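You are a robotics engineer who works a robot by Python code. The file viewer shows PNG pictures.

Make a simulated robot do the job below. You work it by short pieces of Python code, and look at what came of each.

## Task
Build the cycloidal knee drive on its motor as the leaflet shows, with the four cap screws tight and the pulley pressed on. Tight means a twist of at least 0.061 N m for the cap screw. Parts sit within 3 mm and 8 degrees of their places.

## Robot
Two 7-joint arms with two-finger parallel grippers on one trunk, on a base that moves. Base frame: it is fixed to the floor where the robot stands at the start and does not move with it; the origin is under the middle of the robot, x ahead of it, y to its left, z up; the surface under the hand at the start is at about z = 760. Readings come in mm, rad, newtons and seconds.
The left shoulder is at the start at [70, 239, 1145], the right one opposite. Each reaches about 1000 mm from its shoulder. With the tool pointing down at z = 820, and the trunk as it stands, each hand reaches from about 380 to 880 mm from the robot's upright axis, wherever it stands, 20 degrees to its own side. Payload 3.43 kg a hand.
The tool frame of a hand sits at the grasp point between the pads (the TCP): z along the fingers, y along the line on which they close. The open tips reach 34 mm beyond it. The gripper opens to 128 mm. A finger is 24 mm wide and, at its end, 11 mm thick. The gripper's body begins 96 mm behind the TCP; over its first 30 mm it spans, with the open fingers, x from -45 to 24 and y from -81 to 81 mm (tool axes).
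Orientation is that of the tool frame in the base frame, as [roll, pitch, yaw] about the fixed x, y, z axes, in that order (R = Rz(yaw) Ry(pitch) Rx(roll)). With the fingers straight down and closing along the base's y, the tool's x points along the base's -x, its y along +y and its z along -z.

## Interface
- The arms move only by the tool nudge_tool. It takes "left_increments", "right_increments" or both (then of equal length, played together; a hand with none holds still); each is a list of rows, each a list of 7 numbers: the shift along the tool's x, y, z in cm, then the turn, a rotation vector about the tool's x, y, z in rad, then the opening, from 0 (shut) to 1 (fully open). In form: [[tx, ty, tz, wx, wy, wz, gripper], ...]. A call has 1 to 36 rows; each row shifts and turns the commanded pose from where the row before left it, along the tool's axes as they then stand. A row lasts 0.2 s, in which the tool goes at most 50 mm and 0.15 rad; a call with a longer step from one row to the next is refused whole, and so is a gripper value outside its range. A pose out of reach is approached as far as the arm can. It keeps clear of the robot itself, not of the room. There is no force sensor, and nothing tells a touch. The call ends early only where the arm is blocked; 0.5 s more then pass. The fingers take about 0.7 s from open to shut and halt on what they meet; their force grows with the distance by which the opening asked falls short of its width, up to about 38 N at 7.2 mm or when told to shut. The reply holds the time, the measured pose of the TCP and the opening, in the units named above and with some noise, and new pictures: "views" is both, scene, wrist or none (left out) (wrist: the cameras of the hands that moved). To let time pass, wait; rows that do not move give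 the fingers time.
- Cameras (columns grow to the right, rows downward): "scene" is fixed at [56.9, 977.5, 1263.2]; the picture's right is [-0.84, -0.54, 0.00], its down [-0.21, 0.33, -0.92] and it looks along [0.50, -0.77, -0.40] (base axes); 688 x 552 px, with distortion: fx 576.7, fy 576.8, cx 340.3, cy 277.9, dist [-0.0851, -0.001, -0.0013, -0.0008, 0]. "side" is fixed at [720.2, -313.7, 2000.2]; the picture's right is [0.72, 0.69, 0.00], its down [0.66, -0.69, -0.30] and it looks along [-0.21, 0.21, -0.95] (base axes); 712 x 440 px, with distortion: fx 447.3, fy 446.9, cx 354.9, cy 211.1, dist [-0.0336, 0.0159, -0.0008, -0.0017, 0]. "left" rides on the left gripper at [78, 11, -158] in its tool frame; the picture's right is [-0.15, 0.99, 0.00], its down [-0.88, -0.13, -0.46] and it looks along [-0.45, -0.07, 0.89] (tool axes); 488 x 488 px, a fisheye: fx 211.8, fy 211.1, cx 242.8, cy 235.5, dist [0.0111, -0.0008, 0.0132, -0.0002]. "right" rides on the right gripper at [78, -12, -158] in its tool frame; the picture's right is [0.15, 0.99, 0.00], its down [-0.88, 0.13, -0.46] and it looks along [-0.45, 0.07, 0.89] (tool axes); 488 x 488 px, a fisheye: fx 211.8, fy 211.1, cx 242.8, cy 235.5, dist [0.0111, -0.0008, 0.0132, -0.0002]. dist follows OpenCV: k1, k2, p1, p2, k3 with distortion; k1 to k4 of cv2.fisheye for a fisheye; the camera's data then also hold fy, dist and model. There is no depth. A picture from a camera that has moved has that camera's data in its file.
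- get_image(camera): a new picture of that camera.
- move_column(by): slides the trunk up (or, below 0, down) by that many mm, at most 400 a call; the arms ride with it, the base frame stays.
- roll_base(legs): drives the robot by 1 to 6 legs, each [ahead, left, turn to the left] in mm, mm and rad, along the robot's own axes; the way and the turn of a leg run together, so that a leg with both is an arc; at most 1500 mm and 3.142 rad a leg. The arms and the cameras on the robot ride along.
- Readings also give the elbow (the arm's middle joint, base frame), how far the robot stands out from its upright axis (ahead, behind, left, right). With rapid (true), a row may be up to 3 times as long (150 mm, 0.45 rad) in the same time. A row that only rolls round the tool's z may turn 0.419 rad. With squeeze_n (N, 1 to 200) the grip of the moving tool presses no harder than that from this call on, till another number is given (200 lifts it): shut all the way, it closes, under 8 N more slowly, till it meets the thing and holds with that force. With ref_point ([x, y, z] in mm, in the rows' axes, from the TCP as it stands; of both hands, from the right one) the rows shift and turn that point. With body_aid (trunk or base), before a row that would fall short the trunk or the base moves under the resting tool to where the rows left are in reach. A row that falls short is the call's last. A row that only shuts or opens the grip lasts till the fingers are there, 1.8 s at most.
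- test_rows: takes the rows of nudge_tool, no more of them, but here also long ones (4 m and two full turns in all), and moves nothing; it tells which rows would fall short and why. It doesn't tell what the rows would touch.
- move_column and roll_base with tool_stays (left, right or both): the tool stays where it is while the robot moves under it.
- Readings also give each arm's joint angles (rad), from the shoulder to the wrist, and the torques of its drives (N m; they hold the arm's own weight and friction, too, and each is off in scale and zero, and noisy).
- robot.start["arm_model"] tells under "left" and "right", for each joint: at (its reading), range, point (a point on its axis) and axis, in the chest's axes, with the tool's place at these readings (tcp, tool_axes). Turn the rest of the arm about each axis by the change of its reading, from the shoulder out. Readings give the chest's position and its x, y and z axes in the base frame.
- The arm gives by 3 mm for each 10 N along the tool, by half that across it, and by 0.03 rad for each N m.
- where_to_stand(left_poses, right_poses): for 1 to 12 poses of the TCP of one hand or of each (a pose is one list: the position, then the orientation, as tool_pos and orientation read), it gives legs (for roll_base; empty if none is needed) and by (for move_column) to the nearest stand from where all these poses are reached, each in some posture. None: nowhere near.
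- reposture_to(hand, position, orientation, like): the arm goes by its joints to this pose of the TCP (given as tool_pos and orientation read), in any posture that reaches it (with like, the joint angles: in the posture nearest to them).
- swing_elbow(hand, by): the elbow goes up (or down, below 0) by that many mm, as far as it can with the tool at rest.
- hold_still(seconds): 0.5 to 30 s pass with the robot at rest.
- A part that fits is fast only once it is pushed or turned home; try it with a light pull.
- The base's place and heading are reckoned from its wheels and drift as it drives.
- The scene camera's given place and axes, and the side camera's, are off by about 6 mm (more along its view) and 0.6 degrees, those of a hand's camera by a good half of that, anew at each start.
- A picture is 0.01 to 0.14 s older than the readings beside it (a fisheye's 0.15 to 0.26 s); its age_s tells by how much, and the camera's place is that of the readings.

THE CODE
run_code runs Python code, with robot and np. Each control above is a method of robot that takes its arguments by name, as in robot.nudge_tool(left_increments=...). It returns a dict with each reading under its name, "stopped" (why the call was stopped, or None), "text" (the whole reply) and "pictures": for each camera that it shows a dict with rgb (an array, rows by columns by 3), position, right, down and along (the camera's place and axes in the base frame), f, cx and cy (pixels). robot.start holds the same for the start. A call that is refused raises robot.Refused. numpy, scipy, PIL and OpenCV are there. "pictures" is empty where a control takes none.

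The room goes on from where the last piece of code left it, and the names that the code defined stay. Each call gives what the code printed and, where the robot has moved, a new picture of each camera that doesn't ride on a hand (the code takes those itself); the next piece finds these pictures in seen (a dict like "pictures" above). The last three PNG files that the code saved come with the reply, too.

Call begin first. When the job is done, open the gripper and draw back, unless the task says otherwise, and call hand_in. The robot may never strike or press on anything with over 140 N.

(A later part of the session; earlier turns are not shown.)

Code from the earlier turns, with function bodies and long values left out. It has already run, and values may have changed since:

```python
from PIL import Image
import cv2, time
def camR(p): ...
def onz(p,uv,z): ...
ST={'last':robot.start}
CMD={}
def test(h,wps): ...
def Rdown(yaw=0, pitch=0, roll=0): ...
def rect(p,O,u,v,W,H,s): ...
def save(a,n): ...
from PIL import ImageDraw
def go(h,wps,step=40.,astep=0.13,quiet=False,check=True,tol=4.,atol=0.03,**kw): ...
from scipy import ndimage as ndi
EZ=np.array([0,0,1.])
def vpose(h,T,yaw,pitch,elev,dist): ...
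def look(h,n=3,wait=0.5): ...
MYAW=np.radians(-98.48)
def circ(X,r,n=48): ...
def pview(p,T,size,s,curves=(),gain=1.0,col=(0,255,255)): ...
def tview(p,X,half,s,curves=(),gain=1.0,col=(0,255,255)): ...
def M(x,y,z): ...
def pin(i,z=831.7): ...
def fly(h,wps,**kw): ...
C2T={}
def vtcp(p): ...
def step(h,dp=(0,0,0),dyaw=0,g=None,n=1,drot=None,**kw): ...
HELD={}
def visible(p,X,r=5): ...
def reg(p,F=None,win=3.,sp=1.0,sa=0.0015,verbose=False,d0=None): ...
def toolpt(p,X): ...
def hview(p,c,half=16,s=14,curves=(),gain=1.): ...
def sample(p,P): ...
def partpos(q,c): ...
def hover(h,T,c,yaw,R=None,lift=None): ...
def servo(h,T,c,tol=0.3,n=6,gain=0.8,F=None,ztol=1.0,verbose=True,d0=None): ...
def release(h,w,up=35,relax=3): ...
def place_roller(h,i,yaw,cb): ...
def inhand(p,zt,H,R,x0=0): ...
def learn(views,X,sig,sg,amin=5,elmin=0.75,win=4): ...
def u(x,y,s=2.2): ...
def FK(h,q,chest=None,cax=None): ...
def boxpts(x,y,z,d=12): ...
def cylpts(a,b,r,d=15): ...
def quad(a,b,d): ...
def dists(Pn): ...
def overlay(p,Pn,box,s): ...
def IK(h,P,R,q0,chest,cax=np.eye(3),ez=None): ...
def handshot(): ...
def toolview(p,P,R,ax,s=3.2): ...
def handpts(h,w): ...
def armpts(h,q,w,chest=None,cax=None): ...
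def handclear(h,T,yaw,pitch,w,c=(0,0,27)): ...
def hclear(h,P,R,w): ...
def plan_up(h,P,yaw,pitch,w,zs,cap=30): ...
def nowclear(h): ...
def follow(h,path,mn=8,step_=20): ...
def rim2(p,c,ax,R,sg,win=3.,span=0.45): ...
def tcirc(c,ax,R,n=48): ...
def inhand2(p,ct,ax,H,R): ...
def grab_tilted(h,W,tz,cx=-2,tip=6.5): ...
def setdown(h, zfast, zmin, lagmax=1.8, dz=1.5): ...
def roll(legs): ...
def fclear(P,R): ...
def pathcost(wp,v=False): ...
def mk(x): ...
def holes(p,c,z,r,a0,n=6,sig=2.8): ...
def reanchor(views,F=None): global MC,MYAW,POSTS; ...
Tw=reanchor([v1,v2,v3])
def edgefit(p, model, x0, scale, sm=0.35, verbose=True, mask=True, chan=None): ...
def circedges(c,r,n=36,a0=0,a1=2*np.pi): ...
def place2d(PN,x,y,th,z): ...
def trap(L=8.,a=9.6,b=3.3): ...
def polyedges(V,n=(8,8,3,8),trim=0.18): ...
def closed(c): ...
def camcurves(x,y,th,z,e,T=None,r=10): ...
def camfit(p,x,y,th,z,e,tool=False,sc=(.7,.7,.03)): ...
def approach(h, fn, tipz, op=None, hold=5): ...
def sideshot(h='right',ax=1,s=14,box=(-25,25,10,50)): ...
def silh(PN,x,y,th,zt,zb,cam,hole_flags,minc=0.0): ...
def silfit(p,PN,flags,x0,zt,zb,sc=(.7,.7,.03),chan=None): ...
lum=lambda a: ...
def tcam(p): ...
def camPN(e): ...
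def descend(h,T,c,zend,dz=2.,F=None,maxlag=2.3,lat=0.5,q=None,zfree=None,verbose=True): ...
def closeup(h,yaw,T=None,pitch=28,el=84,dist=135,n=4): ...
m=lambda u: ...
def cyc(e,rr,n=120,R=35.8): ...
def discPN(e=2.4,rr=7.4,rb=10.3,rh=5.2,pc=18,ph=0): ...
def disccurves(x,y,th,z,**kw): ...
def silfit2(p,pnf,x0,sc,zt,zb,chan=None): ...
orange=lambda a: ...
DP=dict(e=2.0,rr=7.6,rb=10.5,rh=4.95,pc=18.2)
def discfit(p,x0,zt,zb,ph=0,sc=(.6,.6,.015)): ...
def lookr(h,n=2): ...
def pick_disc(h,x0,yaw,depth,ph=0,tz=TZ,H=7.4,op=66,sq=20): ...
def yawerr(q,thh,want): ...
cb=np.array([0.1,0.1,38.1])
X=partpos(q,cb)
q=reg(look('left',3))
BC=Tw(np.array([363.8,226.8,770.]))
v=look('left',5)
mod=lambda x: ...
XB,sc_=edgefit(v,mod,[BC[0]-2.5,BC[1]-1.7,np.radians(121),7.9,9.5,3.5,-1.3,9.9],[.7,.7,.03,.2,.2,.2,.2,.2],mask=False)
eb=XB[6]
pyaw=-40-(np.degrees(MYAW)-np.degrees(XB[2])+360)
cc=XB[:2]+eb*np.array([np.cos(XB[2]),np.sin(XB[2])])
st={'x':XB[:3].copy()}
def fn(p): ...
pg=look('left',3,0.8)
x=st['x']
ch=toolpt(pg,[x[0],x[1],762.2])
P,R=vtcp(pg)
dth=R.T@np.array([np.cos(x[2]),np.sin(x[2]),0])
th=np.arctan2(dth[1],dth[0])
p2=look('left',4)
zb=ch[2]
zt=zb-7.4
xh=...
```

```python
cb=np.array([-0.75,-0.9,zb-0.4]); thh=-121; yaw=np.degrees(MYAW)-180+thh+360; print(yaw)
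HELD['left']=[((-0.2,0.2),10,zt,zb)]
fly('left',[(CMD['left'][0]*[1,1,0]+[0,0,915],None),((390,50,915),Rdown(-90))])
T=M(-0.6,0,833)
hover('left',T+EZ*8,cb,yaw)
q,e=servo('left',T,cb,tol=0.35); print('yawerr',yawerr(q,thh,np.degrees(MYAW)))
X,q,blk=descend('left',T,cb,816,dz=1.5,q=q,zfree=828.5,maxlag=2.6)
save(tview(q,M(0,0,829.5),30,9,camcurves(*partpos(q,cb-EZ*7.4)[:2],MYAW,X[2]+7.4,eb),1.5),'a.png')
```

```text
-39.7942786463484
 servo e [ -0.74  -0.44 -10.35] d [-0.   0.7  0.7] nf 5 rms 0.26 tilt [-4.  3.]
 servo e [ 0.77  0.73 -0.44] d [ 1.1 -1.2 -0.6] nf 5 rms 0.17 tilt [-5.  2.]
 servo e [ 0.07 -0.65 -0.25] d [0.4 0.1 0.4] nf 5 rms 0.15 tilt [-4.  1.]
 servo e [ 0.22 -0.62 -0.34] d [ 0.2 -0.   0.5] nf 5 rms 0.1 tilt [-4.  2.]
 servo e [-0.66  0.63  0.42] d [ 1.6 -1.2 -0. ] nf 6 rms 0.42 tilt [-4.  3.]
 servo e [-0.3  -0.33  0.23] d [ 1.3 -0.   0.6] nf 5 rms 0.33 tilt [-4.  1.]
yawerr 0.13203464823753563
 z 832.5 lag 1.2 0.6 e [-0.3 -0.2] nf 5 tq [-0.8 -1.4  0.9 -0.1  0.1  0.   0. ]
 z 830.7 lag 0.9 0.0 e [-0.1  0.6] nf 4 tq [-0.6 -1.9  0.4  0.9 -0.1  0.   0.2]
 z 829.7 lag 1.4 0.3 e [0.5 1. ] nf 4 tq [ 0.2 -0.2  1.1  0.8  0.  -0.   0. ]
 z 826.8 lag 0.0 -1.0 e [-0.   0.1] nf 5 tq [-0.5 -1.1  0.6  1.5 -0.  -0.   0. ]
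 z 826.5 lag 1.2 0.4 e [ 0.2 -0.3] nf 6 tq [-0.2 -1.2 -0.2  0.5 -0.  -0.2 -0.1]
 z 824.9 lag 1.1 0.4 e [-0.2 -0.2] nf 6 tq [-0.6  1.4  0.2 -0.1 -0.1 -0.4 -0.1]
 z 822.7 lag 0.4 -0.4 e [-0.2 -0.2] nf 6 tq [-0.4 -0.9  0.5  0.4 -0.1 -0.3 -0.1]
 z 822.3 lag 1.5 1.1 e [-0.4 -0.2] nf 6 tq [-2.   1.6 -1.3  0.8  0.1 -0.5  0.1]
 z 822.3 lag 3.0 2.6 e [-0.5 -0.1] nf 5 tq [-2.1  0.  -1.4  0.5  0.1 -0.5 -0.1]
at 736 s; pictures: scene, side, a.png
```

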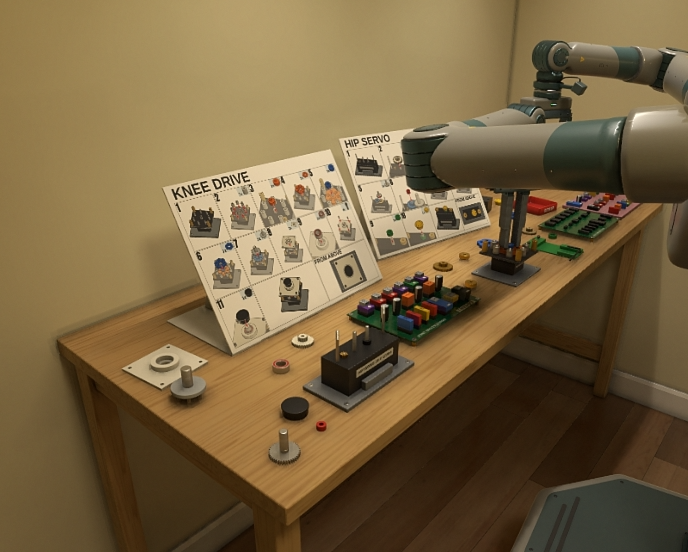

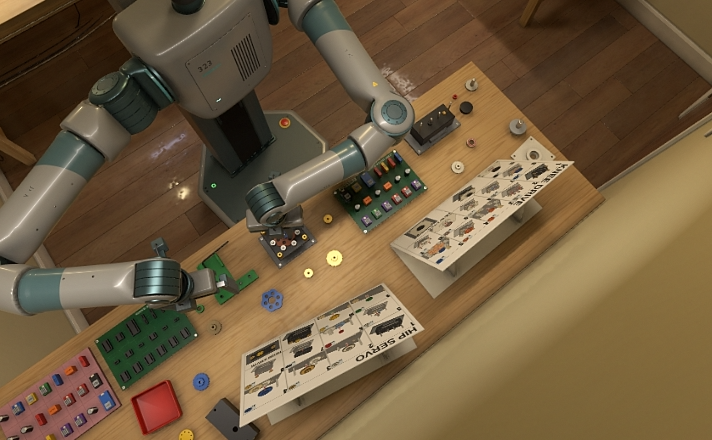

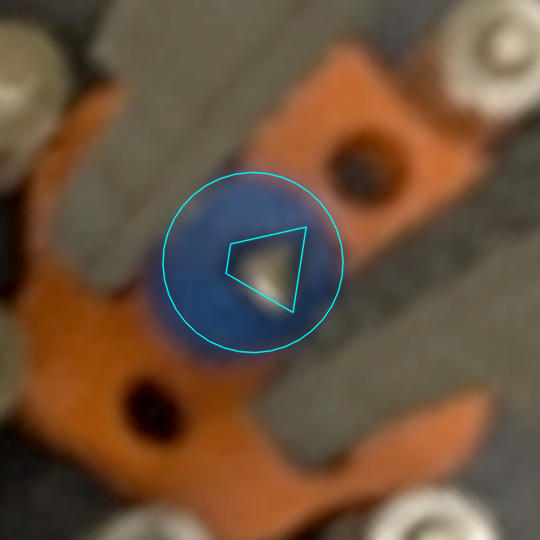

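```python
release('left',23,45,2.5)
fly('left',[(CMD['left'][0]*[1,1,0]+[0,0,930],None),((420,150,980),Rdown(-60))])
BD=Tw(np.array([473,-379,770.])); print(BD)
fly('right',[((BD[0],BD[1],870),Rdown(-80),0.52)])
q=lookr('right',3); 
best=max((discfit(q,[BD[0],BD[1],np.radians(a)],770,762.7,np.pi/6,sc=(2,2,.05))[::-1] for a in range(0,60,10)),key=lambda a:a[0]); xb=best[1]; print(best,np.degrees(xb[2]))
save(tview(q,[xb[0],xb[1],770],36,8,disccurves(*xb,770,ph=np.pi/6,**DP),1.5),'a.png')
```

```text
[ 469.797 -378.22   770.   ]
(np.float64(1.2500635680581857), array([ 474.643, -377.005,    0.694])) 39.739550124825
at 746 s; pictures: scene, side, a.png
```

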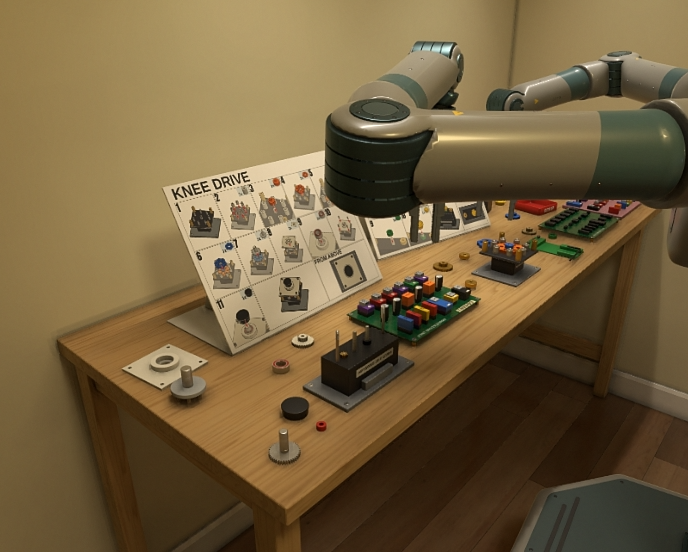

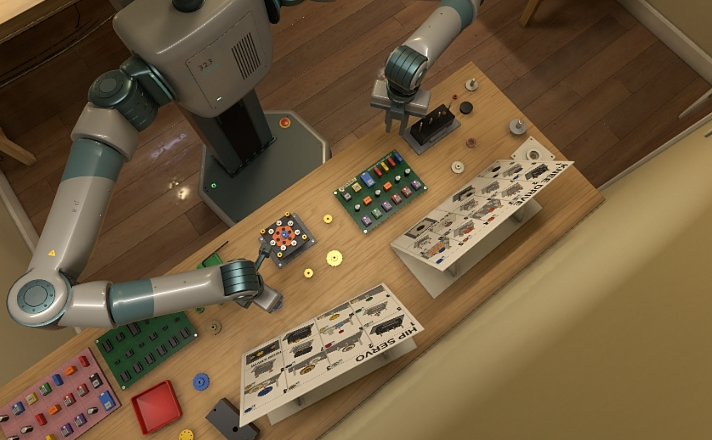

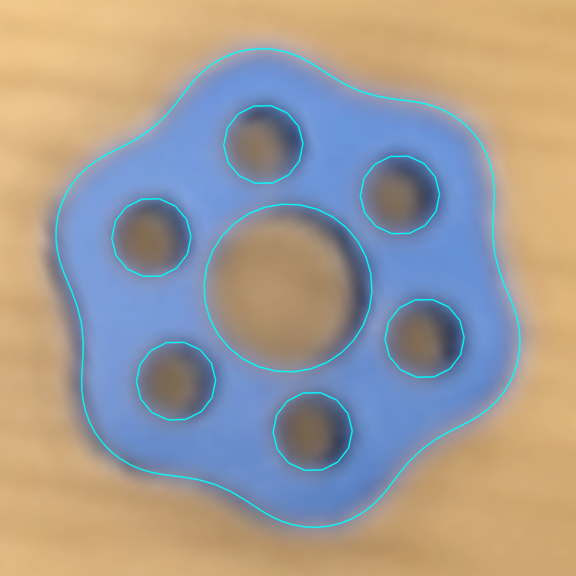

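```python
p2,cb,thh=pick_disc('right',xb,np.degrees(xb[2])-150,3.3,ph=np.pi/6)
want=np.degrees(MYAW)+30
yaw=((want-180+thh)+98.8+30)%60-30-98.8; print(yaw)
T=M(-1.95,0,833.5)
hover('right',T+EZ*8,cb,yaw)
q,e=servo('right',T,cb,tol=0.4,n=3); ye=yawerr(q,thh,want); print('yaw err',ye)
if abs(ye)>0.3: step('right',dyaw=ye)
q,e=servo('right',T,cb,tol=0.3); print('yaw err',yawerr(q,thh,want))
X,q,blk=descend('right',T,cb,823,dz=1.2,q=q,maxlag=2.2,zfree=829.5)
save(tview(q,M(0,0,828.7),52,8,[circ(pin(i,828.7),7) for i in range(7)]+disccurves(X[0],X[1],np.radians(want),X[2],**DP)[:2],1.4),'a.png')
```

```text
disc [ 474.914 -376.968] 39.7 d [ -0.5  -2.8 -42.1] nf 5
reg: few features ['g2']
disc [ 477.474 -377.904] 40.0 d [ 1.3  0.7 -3.2] nf None
reg: few features []
disc [ 477.883 -378.643] 39.8 d [-0.9  0.7  0.5] nf None
disc [ 474.614 -376.897] 39.7 d [ 0.1 -0.5 -0.4] nf 3
reg: few features ['g2']
w 55.0 bottom in tool [-2.073  0.14  36.859] 29.582308153195967 tilt [0.003 0.005]
in hand [-0.045 -0.096] 30.217773528882024 1.3970245955909664 55.0
-98.57650511746638
 servo e [-1.46 -1.74 -9.84] d [-0.5  0.4 -0.4] nf 6 rms 0.13 tilt [7. 5.]
 servo e [ 0.3  -0.56 -0.43] d [ 0.1 -0.2 -0.3] nf 6 rms 0.1 tilt [7. 5.]
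 servo e [-0.31  0.84 -0.47] d [-0.5  1.9  0.4] nf 6 rms 0.13 tilt [5. 5.]
yaw err 0.1538055386071875
 servo e [-0.31  0.78 -0.52] d [-0.4  1.9  0.4] nf 6 rms 0.13 tilt [6. 5.]
 servo e [-0.73 -0.21 -0.  ] d [-0.2  0.8  1.3] nf 6 rms 0.14 tilt [5. 5.]
 servo e [-0.77 -0.16 -0.06] d [-0.3  0.8  1.4] nf 6 rms 0.13 tilt [5. 4.]
 servo e [ 0.71 -0.35  0.65] d [-0.4  0.7  0.6] nf 6 rms 0.14 tilt [5. 5.]
 servo e [0.41 0.14 0.43] d [-1.3  1.6  1.2] nf 6 rms 0.11 tilt [5. 5.]
 servo e [-0.   -0.32 -0.68] d [-0.7  0.7  0.3] nf 6 rms 0.14 tilt [4. 5.]
yaw err 0.13386695817388272
 z 832.9 lag -0.1 -2.1 e [-0.2  0.6] nf 6 tq [-1.   0.  -0.3 -0.4  0.1 -0.  -0. ]
 z 832.5 lag 0.7 -0.9 e [-0.3  0.9] nf 6 tq [-2.1 -1.  -0.6  0.4 -0.  -0.   0. ]
 z 832.2 lag 1.6 0.2 e [-0.2  0.7] nf 6 tq [-5.1 -0.9 -2.9  0.5  0.1 -0.3 -0. ]
 z 832.1 lag 2.7 1.4 e [-0.2  0.4] nf 6 tq [-6.4 -1.4 -3.5 -0.2  0.  -0.4  0. ]
 z 832.2 lag 4.0 1.2 e [-0.  0.] nf 6 tq [-7.1 -1.3 -4.3 -0.5  0.1 -0.5  0. ]
at 772 s; pictures: scene, side, a.png
```

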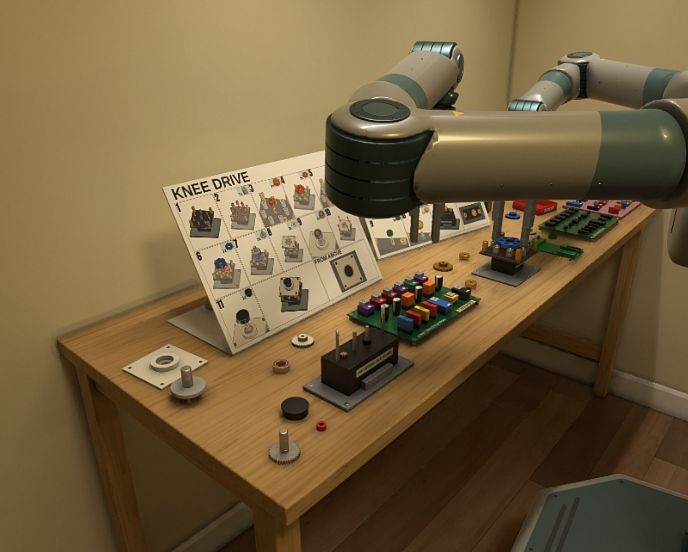

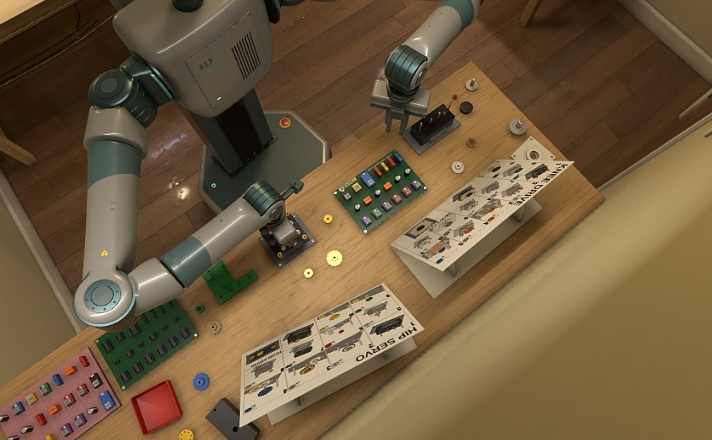

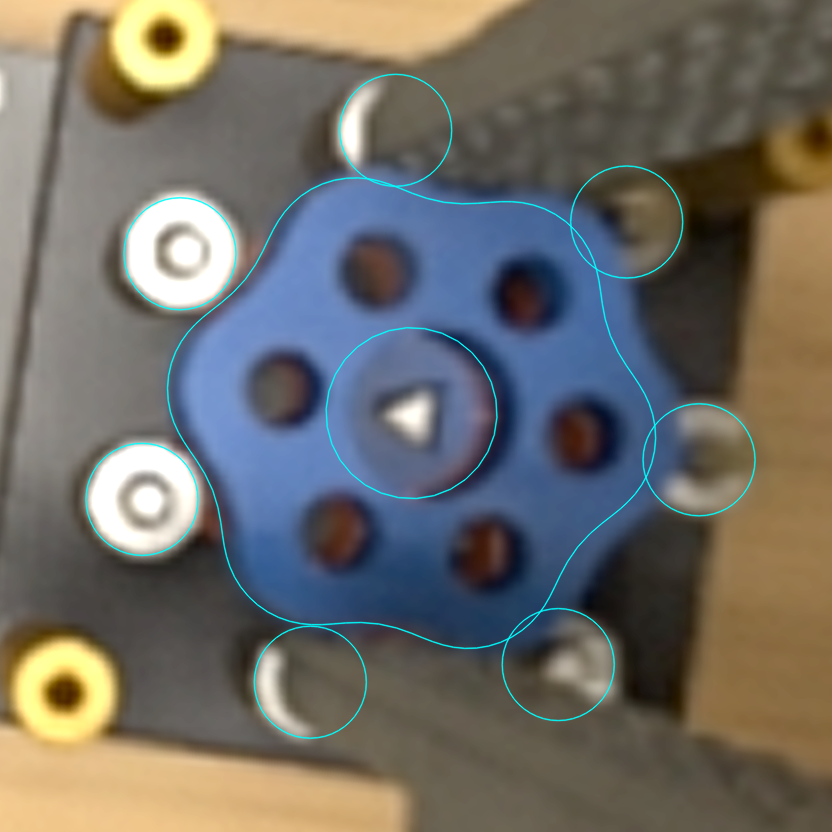

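```python
step('right',(0,0,6.0))
cb=np.array([-0.6,-0.1,38.5])
q,e=servo('right',M(-1.95,0,831.6),cb,tol=0.3,ztol=0.8,n=8)
step('right',(0,0,-1.3)); q=reg(look('right',2)); X=partpos(q,cb); print(X-M(-1.95,0,0))
if np.linalg.norm((X-M(-1.95,0,0))[:2])<0.6:
    step('right',g=60/128); step('right'); step('right'); HELD['right']=[]
q=reg(look('right',3)); print(q['w'])
save(tview(q,M(0,0,829.5),52,8,[circ(pin(i,828.7),7) for i in range(7)]+disccurves(*M(-2,0,0)[:2],np.radians(want),829.5,ph=np.pi/6,**DP),1.4),'a.png')
```

```text
servo e [ 0.38  0.32 -0.23] d [-0.3  1.2  0.7] nf 6 rms 0.14 tilt [6. 6.]
 servo e [ 0.36  0.39 -0.17] d [-0.4  1.1  0.6] nf 6 rms 0.12 tilt [6. 6.]
 servo e [-0.1  -0.04 -0.45] d [ 0.9  1.  -0.2] nf 6 rms 0.11 tilt [6. 4.]
[ -0.253   0.487 831.211]
59.8
at 779 s; pictures: scene, side, a.png
```

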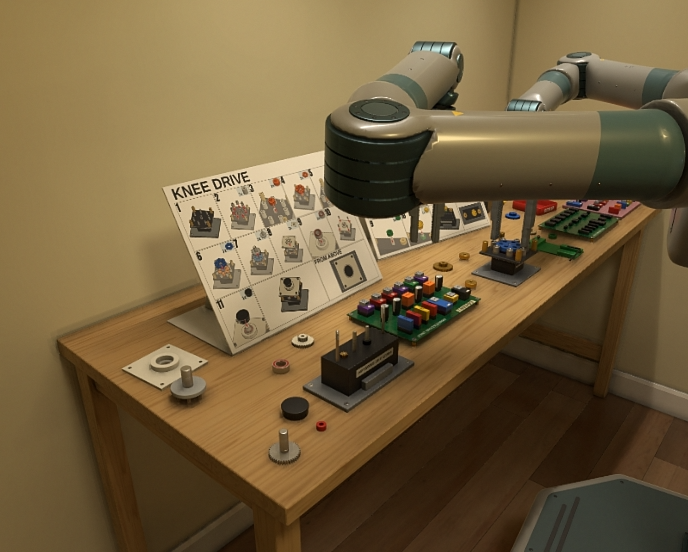

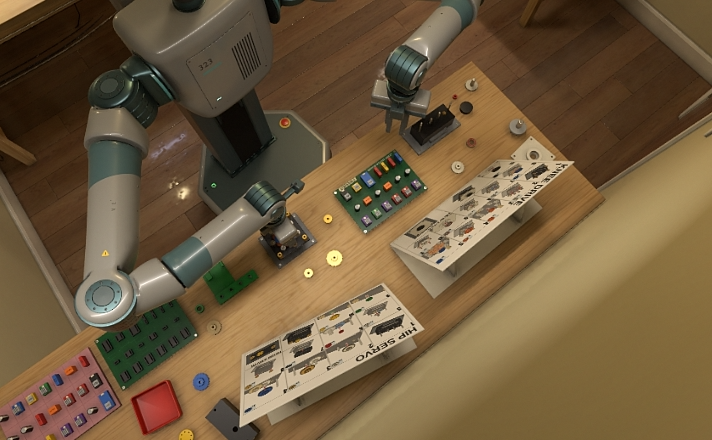

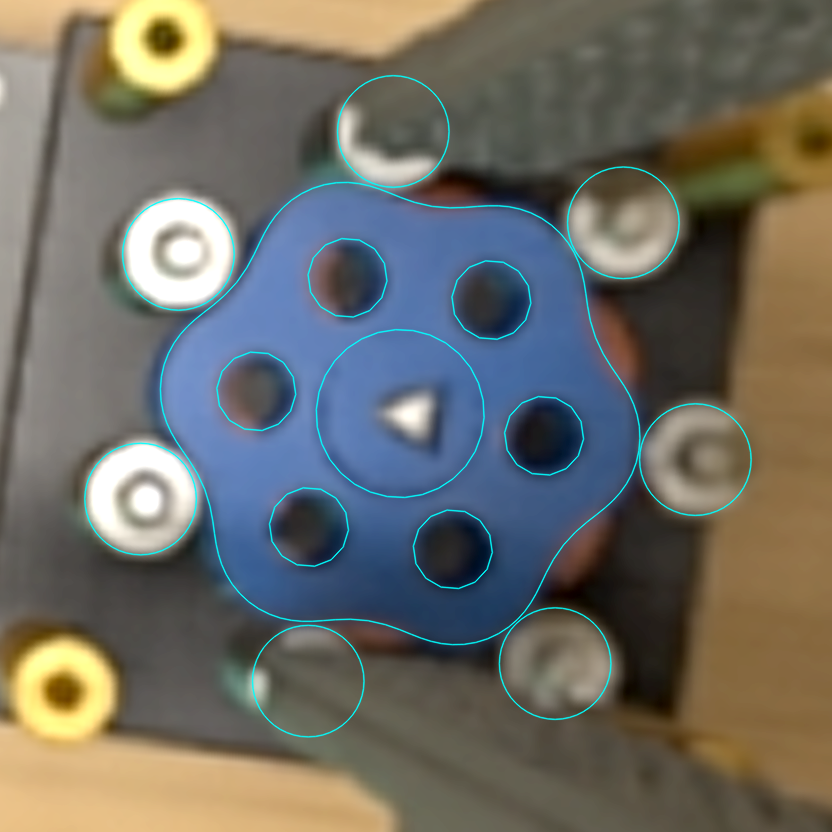

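```python
step('right',(0,0,50),n=4); fly('right',[((400,-470,980),Rdown(-30))])
CA=Tw(np.array([632,494,780.])); print(CA)
fly('left',[((560,470,930),Rdown(-10),1.0),((640,494,900),None)]); CT=[look('left',3)]
fly('left',[((630,480,900),Rdown(-90))]); CT.append(look('left',3))
print(onz(seen['scene'],[(187,388)],780))
for yaw in(-10,-50):
    P,R=vpose('left',[CA[0],CA[1],770],yaw,68,22,140); print(P,P+R@np.array([12,0,34]),hclear('left',P,R,128))
    test('left',[(P+EZ*80,R),(P,R)])
save(np.hstack([tview(v,CA,40,6,gain=1.3) for v in CT]),'a.png')
```

```text
[633.584 493.895 780.   ]
[[632.998 503.684 780.   ]]
[676.885 475.09  835.577] [703.503 470.396 811.715] [242.671  27.8   533.968]
every row is in reach
[654.667 451.656 835.577] [672.04  430.95  811.715] [222.913  61.119 516.994]
every row is in reach
at 793 s; pictures: scene, side, a.png
```

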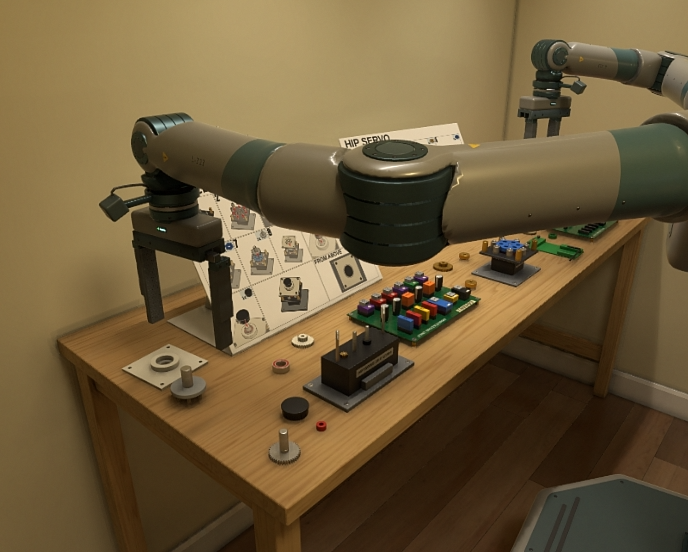

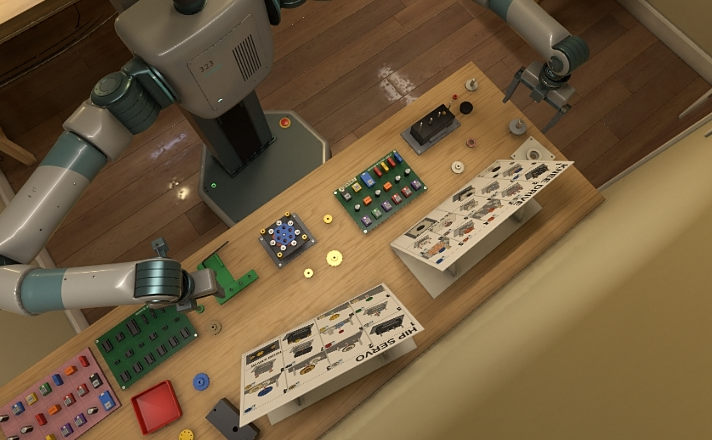

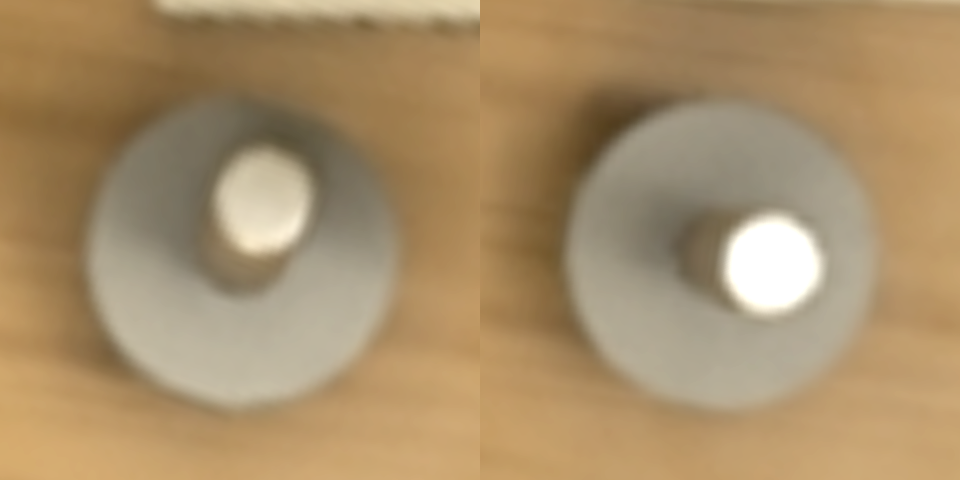

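```python
CA=np.array([631.3,493.5,780]); CS=[]
for yaw in(-10,-50):
    P,R=vpose('left',[CA[0],CA[1],770],yaw,68,20,140)
    fly('left',[(P+EZ*90,R,0.72)],step=25); print(ST['last']['left_elbow']); assert ST['last']['left_elbow'][2]>960
    go('left',[(P,R)],step=20,tol=6,quiet=True); print(ST['last']['left_elbow'],nowclear('left')); CS.append(look('left',4)); step('left',(0,0,90),n=5)
fly('left',[((620,490,930),Rdown(-30))],step=25)
def carcurves(c,th,zb=762.2,pl=14,ft=5,sh=30):
    L=[circ([c[0],c[1],zb+pl],25.5),circ([c[0],c[1],zb+pl+ft],25.5),circ([c[0],c[1],zb+pl+ft],7.5),circ([c[0],c[1],zb+pl+ft+sh],7.5)]
    for k in range(6):
        a=th+k*np.pi/3; L.append(circ([c[0]+18.2*np.cos(a),c[1]+18.2*np.sin(a),zb],2.5))
    return L
save(np.hstack([pview(v,[CA[0],CA[1],785],(70,70),10,[circ([CA[0],CA[1],z],r) for z,r in((762.2,18.2),(781,25.5),(811,7.5))],1.5) for v in CS]),'a.png')
```

```text
[130.6, 588.4, 1061.5]
[133.9, 573.1, 1008.8] {'wall': (248, 459), 'knee': (47, 244), 'hip': (553, 646)}
[174.2, 563.4, 1027.9]
[186.8, 544.5, 987.8] {'wall': (237, 419), 'knee': (56, 287), 'hip': (529, 743)}
at 809 s; pictures: scene, side, a.png
```

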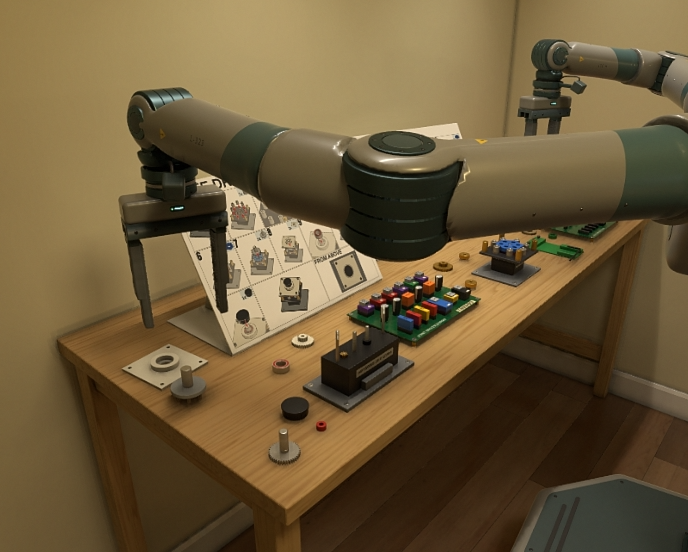

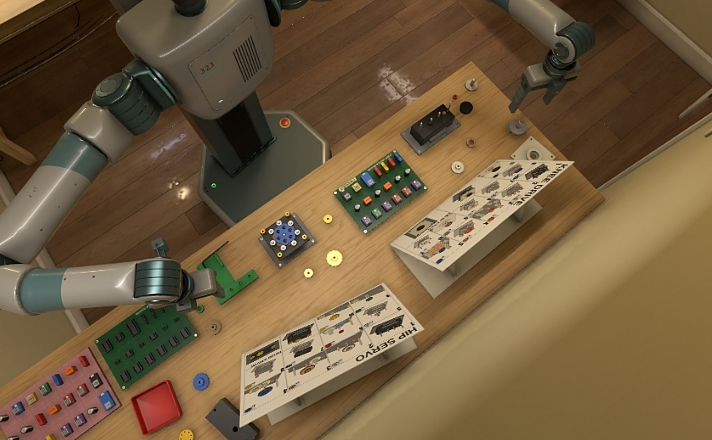

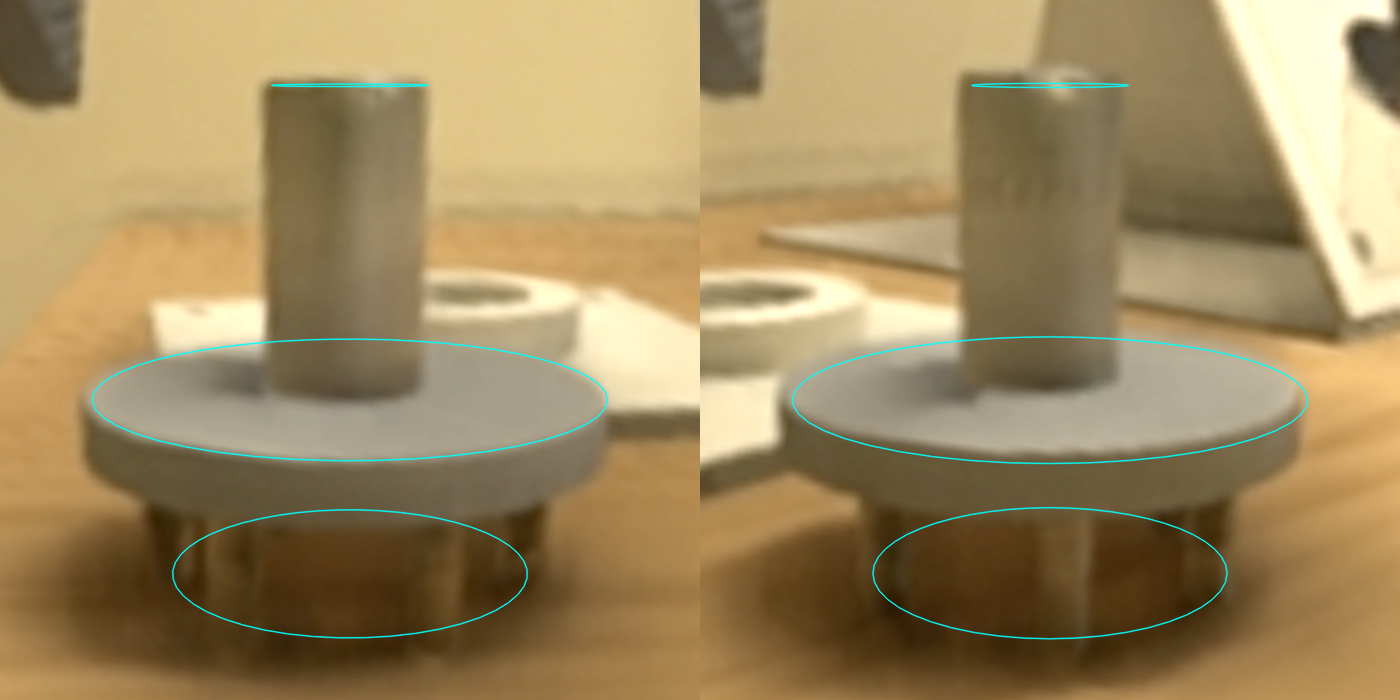

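```python
def pinlines(p,c,th,z0,z1,pr=2.5,pc=18.2):
    L=[]
    for k in range(6):
        a=th+k*np.pi/3; X=np.array([c[0]+pc*np.cos(a),c[1]+pc*np.sin(a),0]); d=X-p['position']*[1,1,0]; n=np.cross(d/np.linalg.norm(d),EZ)
        if (X[:2]-c[:2])@d[:2]<0:
            for s in(1,-1): L.append(np.array([X+s*pr*n+EZ*z0,X+s*pr*n+EZ*z1]))
    return L
outs=[]
for v in CS:
    d=CA-v['position']; d[2]=0; d/=np.linalg.norm(d); n=np.cross(d,EZ)
    # lateral centre from the shaft's two sides
    ys=np.arange(-12,12,.05); pr=sample(v,np.array([CA*[1,1,0]+n*y+EZ*z for y in ys for z in(800,803,806,809)])).reshape(len(ys),4,3).mean(1); g=np.linalg.norm(ndi.gaussian_filter1d(pr,4,axis=0,order=1),axis=1)
    l=ys[(ys<-5)][g[ys<-5].argmax()]; r_=ys[ys>5][g[ys>5].argmax()]; print(l,r_); c=CA+n*(l+r_)/2
    outs.append(pview(v,[CA[0],CA[1],768],(56,24),12,pinlines(v,c,np.radians(16.7),762,766),2.2))
save(np.hstack(outs),'a.png')
fly('left',[((CA[0],CA[1],890),Rdown(-75),0.3)])
st={'x':CA[:2].copy()}
def fn(p):
    x,s=silfit(p,[circedges((0,0),26,60)],[0],[*st['x'],0],781.8,775.8,sc=(1.5,1.5,.01)); st['x']=x[:2]; print('fit',x[:2],round(s,2)); return x[:2]
W=approach('left',fn,790)
step('left',g=0.0,squeeze_n=30); pg=look('left',3,0.8); print(pg['w']); W=fn(pg)
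ch=toolpt(pg,[W[0],W[1],762.2]); P,R=vtcp(pg); a=np.radians(16.7); dth=R.T@np.array([np.cos(a),np.sin(a),0]); thh=np.degrees(np.arctan2(dth[1],dth[0])); axc=R.T@(-EZ); print(ch,thh,axc)
step('left',(0,0,30),n=4); p2=look('left',4); zb=ch[2]
xh,s=silfit(tcam(p2),[circedges((0,0),26,60)],[0],[ch[0],ch[1],0],zb-19.6,zb-13.6); print(xh,s)
save(hview(p2,[0,0,zb-19.6],32,8,curves=[circ([xh[0],xh[1],zb-z],r) for z,r in((19.6,26),(13.6,26),(19.6,8),(49.8,8))],gain=1.5),'b.png')
```

```text
-8.49999999999995 7.500000000000277
-8.949999999999957 5.000000000000242
fit [630.358 493.009] 1.06
approach [630.4 493. ] [ -0.3  -0.7 -68.1]
fit [631.178 493.355] 1.06
approach [631.2 493.4] [-0.8  0.3 -4.3]
14.6
fit [631.579 493.424] 1.0
[-1.426  0.107 61.161] 88.05047495203375 [-0.007 -0.001  1.   ]
[-1.069 -0.195  0.049] 1.01946023957391
at 818 s; pictures: scene, side, a.png, b.png
```

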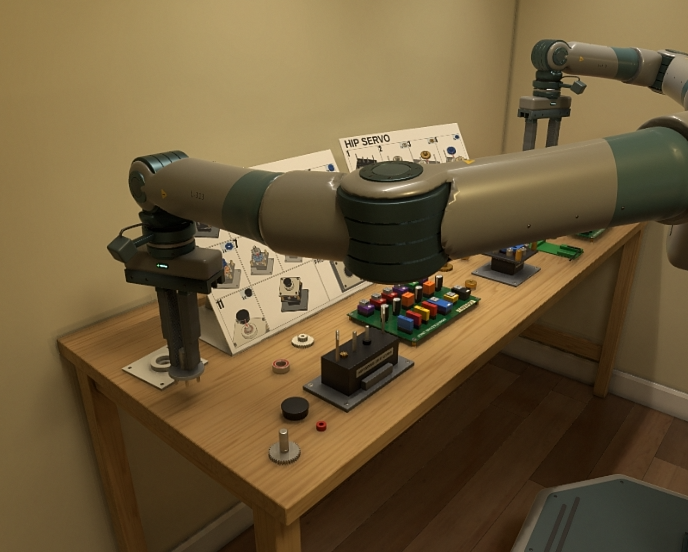

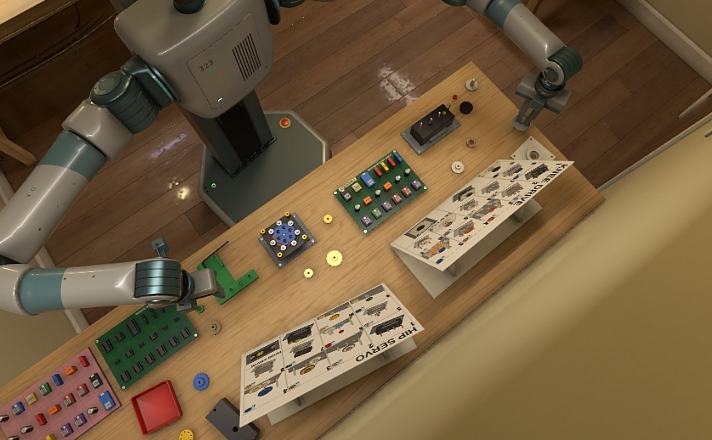

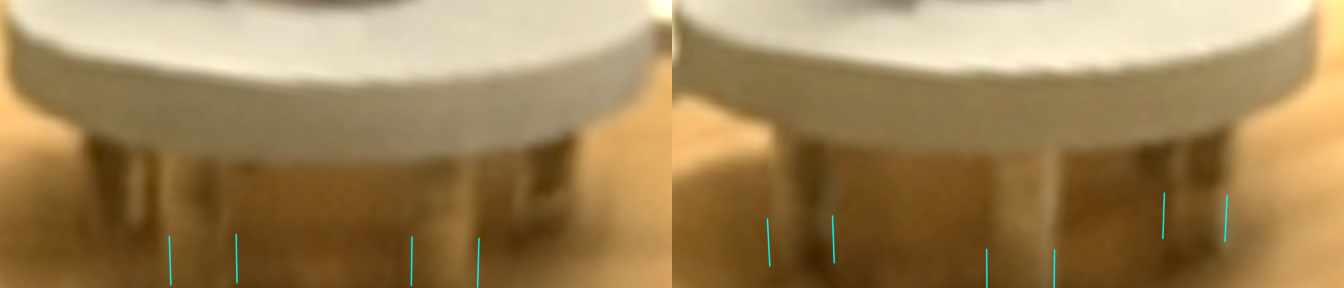

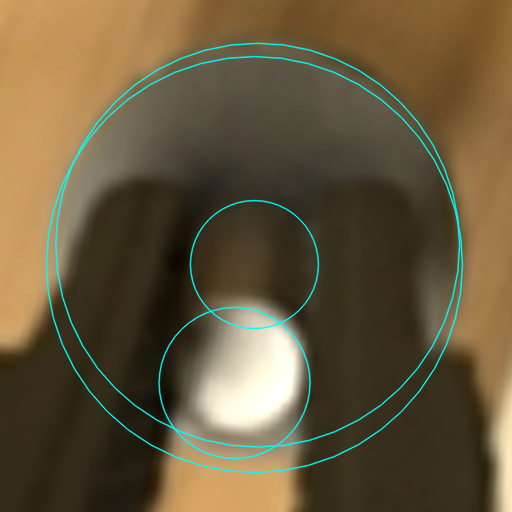

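```python
HELD['left']=[((xh[0],xh[1]),26,zb-19.6,zb-13.6)]
fly('left',[(CMD['left'][0]*[1,1,0]+[0,0,950],None),((450,150,1000),Rdown(-80)),((440,-100,1070),Rdown(-90))])
Rr=Rdown(-90,-78); cam=np.array([440,-100-135,1070-55.]); Pr=cam-Rr@C2T['right'][0]; print(Pr)
wps=[((420,-420,1000),Rdown(-80,-20),1.0),(Pr+[0,-200,30],Rdown(-90,-55)),(Pr+[0,-130,0],Rr),(Pr,Rr)]
test('right',wps)
```

```text
[451.367 -97.359 909.345]
every row is in reach
at 824 s; pictures: scene, side
```

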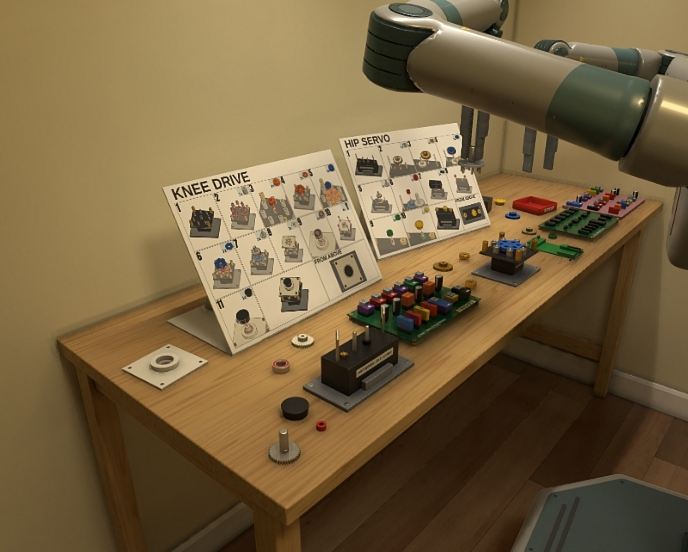

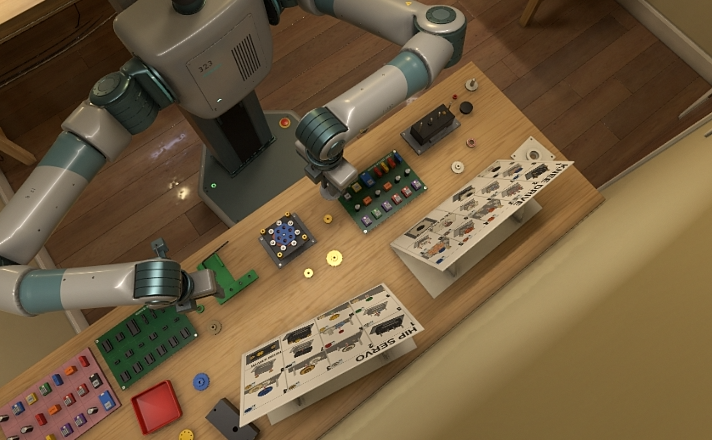

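```python
for w in wps:
    fly('right',[w],step=25); print(ST['last']['right_elbow']); assert ST['last']['right_elbow'][2]>900
def sideshot(h='right',ax=1,s=14,box=(-25,25,10,50),curves=None):
    o='left' if h=='right' else 'right'
    p=look(o,4); P,R=vtcp(look(h,1,0)); q=dict(p); q['position']=R.T@(p['position']-P); q['right'],q['down'],q['along']=(R.T@camR(p)).T
    print('cam in tool',q['position']); return q
def sideimg(q,ax,s,box,curves=(),gain=1.4):
    e=np.eye(3); a=rect(q,e[ax]*box[0]+EZ*box[2],e[ax],EZ,box[1]-box[0],box[3]-box[2],s); a=(255*np.clip(a/255*gain,0,1)**.8).astype(np.uint8).copy()
    for c in curves:
        d=np.atleast_2d(c)-q['position']; d=q['position']+d*(-q['position'][1-ax]/d[:,1-ax])[:,None]
        cv2.polylines(a,[np.round(np.c_[(d[:,ax]-box[0])*s-.5,(d[:,2]-box[2])*s-.5]*16).astype(np.int32)],False,(0,255,255),1,cv2.LINE_AA,4)
    im=Image.fromarray(a); d=ImageDraw.Draw(im)
    for x in range(box[0],box[1]+1,5):
        for z in range(box[2],box[3]+1,5): X,Y=(x-box[0])*s,(z-box[2])*s; d.point([X,Y],fill=(255,0,0)); d.point([X+1,Y],fill=(255,0,0))
        d.text(((x-box[0])*s-6,2),str(x),fill=(0,255,255))
    for z in range(box[2],box[3]+1,5): d.text((2,(z-box[2])*s-5),str(z),fill=(0,255,255))
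    return np.array(im)
S1=sideshot('left')
fly('left',[(None,Rdown(0))]); S2=sideshot('left')
save(np.hstack([sideimg(S1,1,11,(-30,30,5,70)),sideimg(S2,0,11,(-30,30,5,70))]),'a.png')
```

```text
[158.2, -695.4, 1184.6]
[184.4, -687.0, 1132.7]
[203.8, -666.5, 1060.0]
[276.7, -611.5, 1040.2]
cam in tool [-139.116    0.521   52.364]
cam in tool [   2.166 -137.873   53.883]
at 838 s; pictures: scene, side, a.png
```

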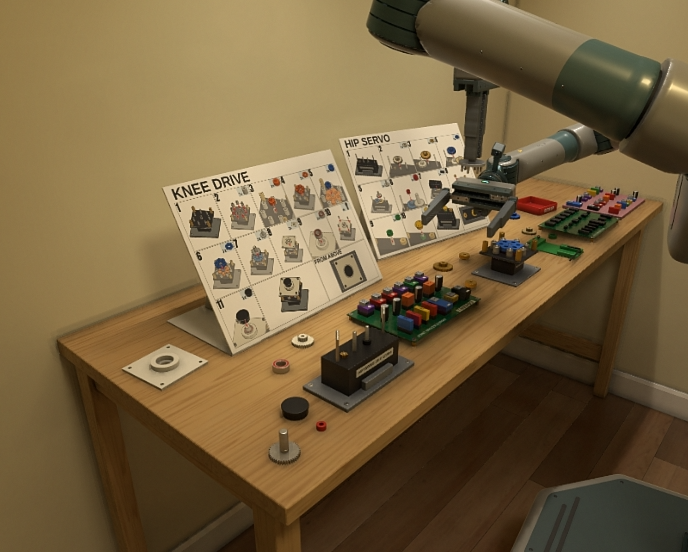

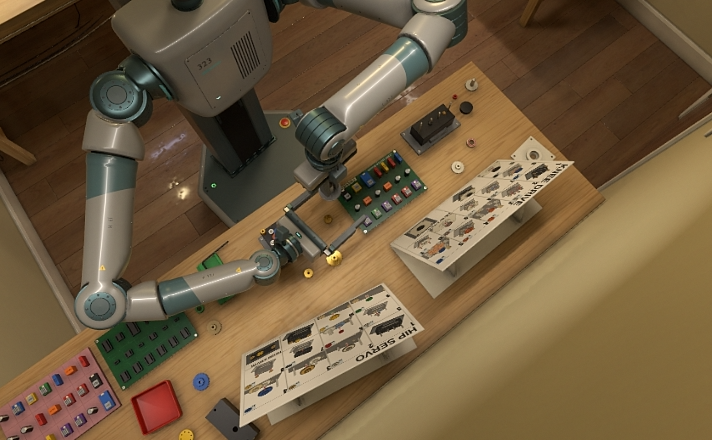

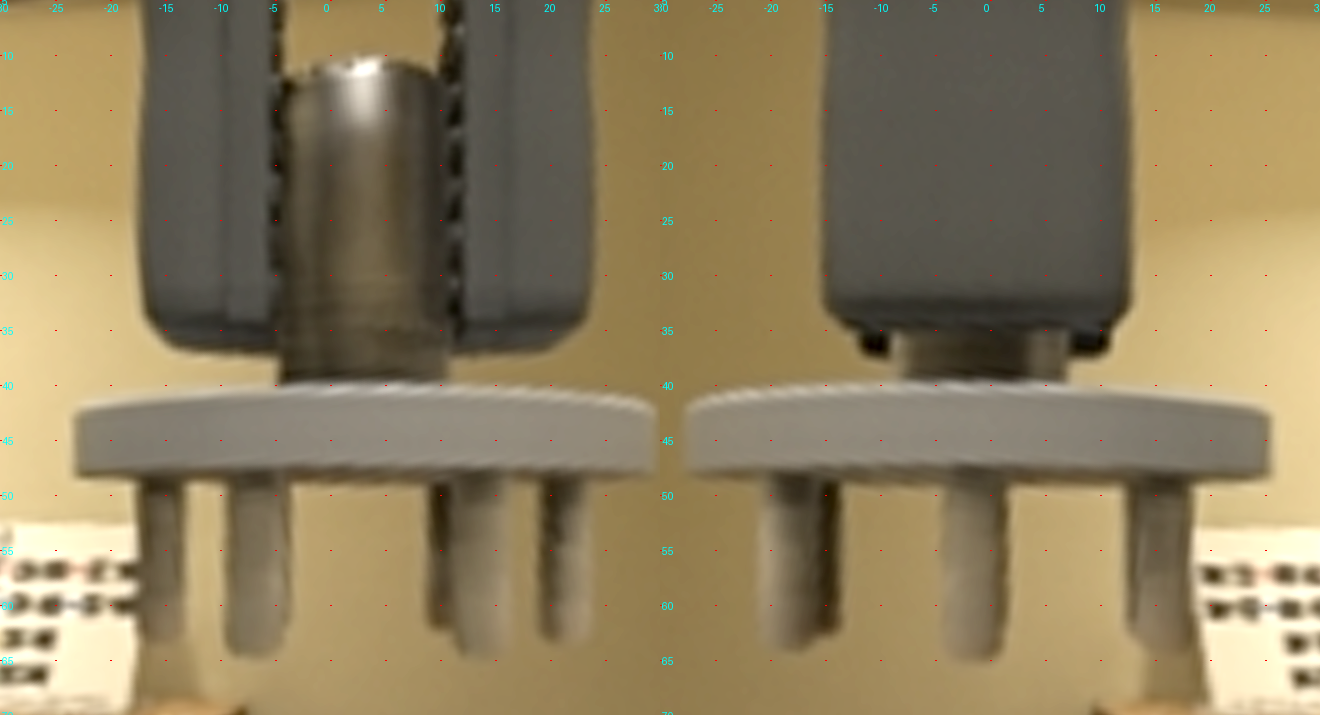

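```python
for w in wps[2::-1]: fly('right',[w],step=25)
fly('right',[((400,-470,980),Rdown(-30))])
cb=np.array([-0.8,0,61.6]); thh=90.2; yaw=np.degrees(MYAW)-180+thh+120; print(yaw)
T=M(0,0,834)
fly('left',[((420,-150,980),Rdown(yaw))])
hover('left',T+EZ*8,cb,yaw,lift=940)
q,e=servo('left',T,cb,tol=0.4,n=3); ye=yawerr(q,thh,np.degrees(MYAW)); print('yaw err',ye)
if abs(ye)>0.3: step('left',dyaw=ye)
q,e=servo('left',M(0,0,832.5),cb,tol=0.35); print('yaw err',yawerr(q,thh,np.degrees(MYAW)))
X,q,blk=descend('left',T,cb,809,dz=1.5,q=q,maxlag=2.5,zfree=828)
save(tview(q,M(0,0,835),52,7,[circ([X[0],X[1],X[2]+21],26)],1.4),'a.png')
```

```text
-68.59427864634841
 servo e [  0.48   0.92 -12.22] d [ 1.  -0.   0.8] nf 7 rms 0.18 tilt [2. 8.]
 servo e [-1.47 -1.07  0.26] d [ 0.1 -0.7  0.6] nf 7 rms 0.23 tilt [1. 7.]
 servo e [-0.56 -0.71 -0.15] d [ 1.3 -0.4  1. ] nf 7 rms 0.16 tilt [2. 8.]
yaw err 0.13018930036264464
 servo e [-0.42 -0.6  -1.46] d [ 1.1 -0.4  0.7] nf 7 rms 0.24 tilt [2. 7.]
 servo e [ 0.65 -0.84 -1.49] d [0.8 0.1 0.1] nf 7 rms 0.17 tilt [2. 7.]
 servo e [ 0.   -0.12  0.  ] d [1.8 0.9 0. ] nf 7 rms 0.26 tilt [1. 7.]
yaw err 0.11498964109577514
 z 831.4 lag 0.4 0.5 e [-0.2  0.1] nf 6 tq [-1.1 -1.6  1.3 -0.3 -0.1 -0.1  0. ]
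 z 830.0 lag 0.5 -0.6 e [ 0.  -0.4] nf 7 tq [ 0.3 -0.9  0.4 -0.8 -0.2  0.   0. ]
 z 828.6 lag 0.7 0.3 e [0.4 0.6] nf 5 tq [-0.8 -0.6  0.5 -0.3 -0.1  0.2 -0.1]
 z 826.6 lag 0.1 -1.6 e [-0.6  0.6] nf 7 tq [-0.9  1.   0.4  0.7 -0.2  0.1 -0. ]
 z 825.4 lag 0.4 -1.0 e [0.2 0.2] nf 7 tq [-0.3  0.1  0.9  0.5 -0.2  0.  -0.1]
 z 824.0 lag 0.5 -1.1 e [-0.3  0.4] nf 7 tq [-0.5 -0.7  0.6 -0.1 -0.2  0.1 -0.1]
 z 822.4 lag 0.4 -0.8 e [-0.5  0.4] nf 7 tq [-0.7 -0.6  0.2  0.3 -0.1  0.1 -0.2]
 z 820.8 lag 0.3 -0.3 e [0.3 0.3] nf 7 tq [-0.4 -0.5 -0.2 -0.6 -0.1  0.2 -0.1]
 z 818.5 lag -0.5 -0.6 e [0.5 0.2] nf 7 tq [-0.5 -0.3  0.7 -0.6 -0.1  0.  -0. ]
 z 817.9 lag 0.4 -0.9 e [0.1 0.4] nf 7 tq [-1.3 -1.1  0.1 -0.5 -0.2  0.2 -0. ]
 z 816.8 lag 0.8 -0.5 e [-0.2  0.5] nf 7 tq [-0.7 -1.2 -0.2 -0.1 -0.2  0.1 -0. ]
 z 815.2 lag 0.7 0.5 e [-0.   0.4] nf 7 tq [-1.9  0.4 -0.6  0.4  0.  -0.  -0.1]
 z 815.1 lag 2.1 2.0 e [0.2 0.3] nf 7 tq [-1.9 -0.7 -1.1  0.2 -0.1 -0.2 -0.2]
 z 814.8 lag 3.3 3.5 e [0.2 0.4] nf 6 tq [-3.5 -1.6 -3.1  0.1 -0.4  0.1 -0.2]
at 867 s; pictures: scene, side, a.png
```

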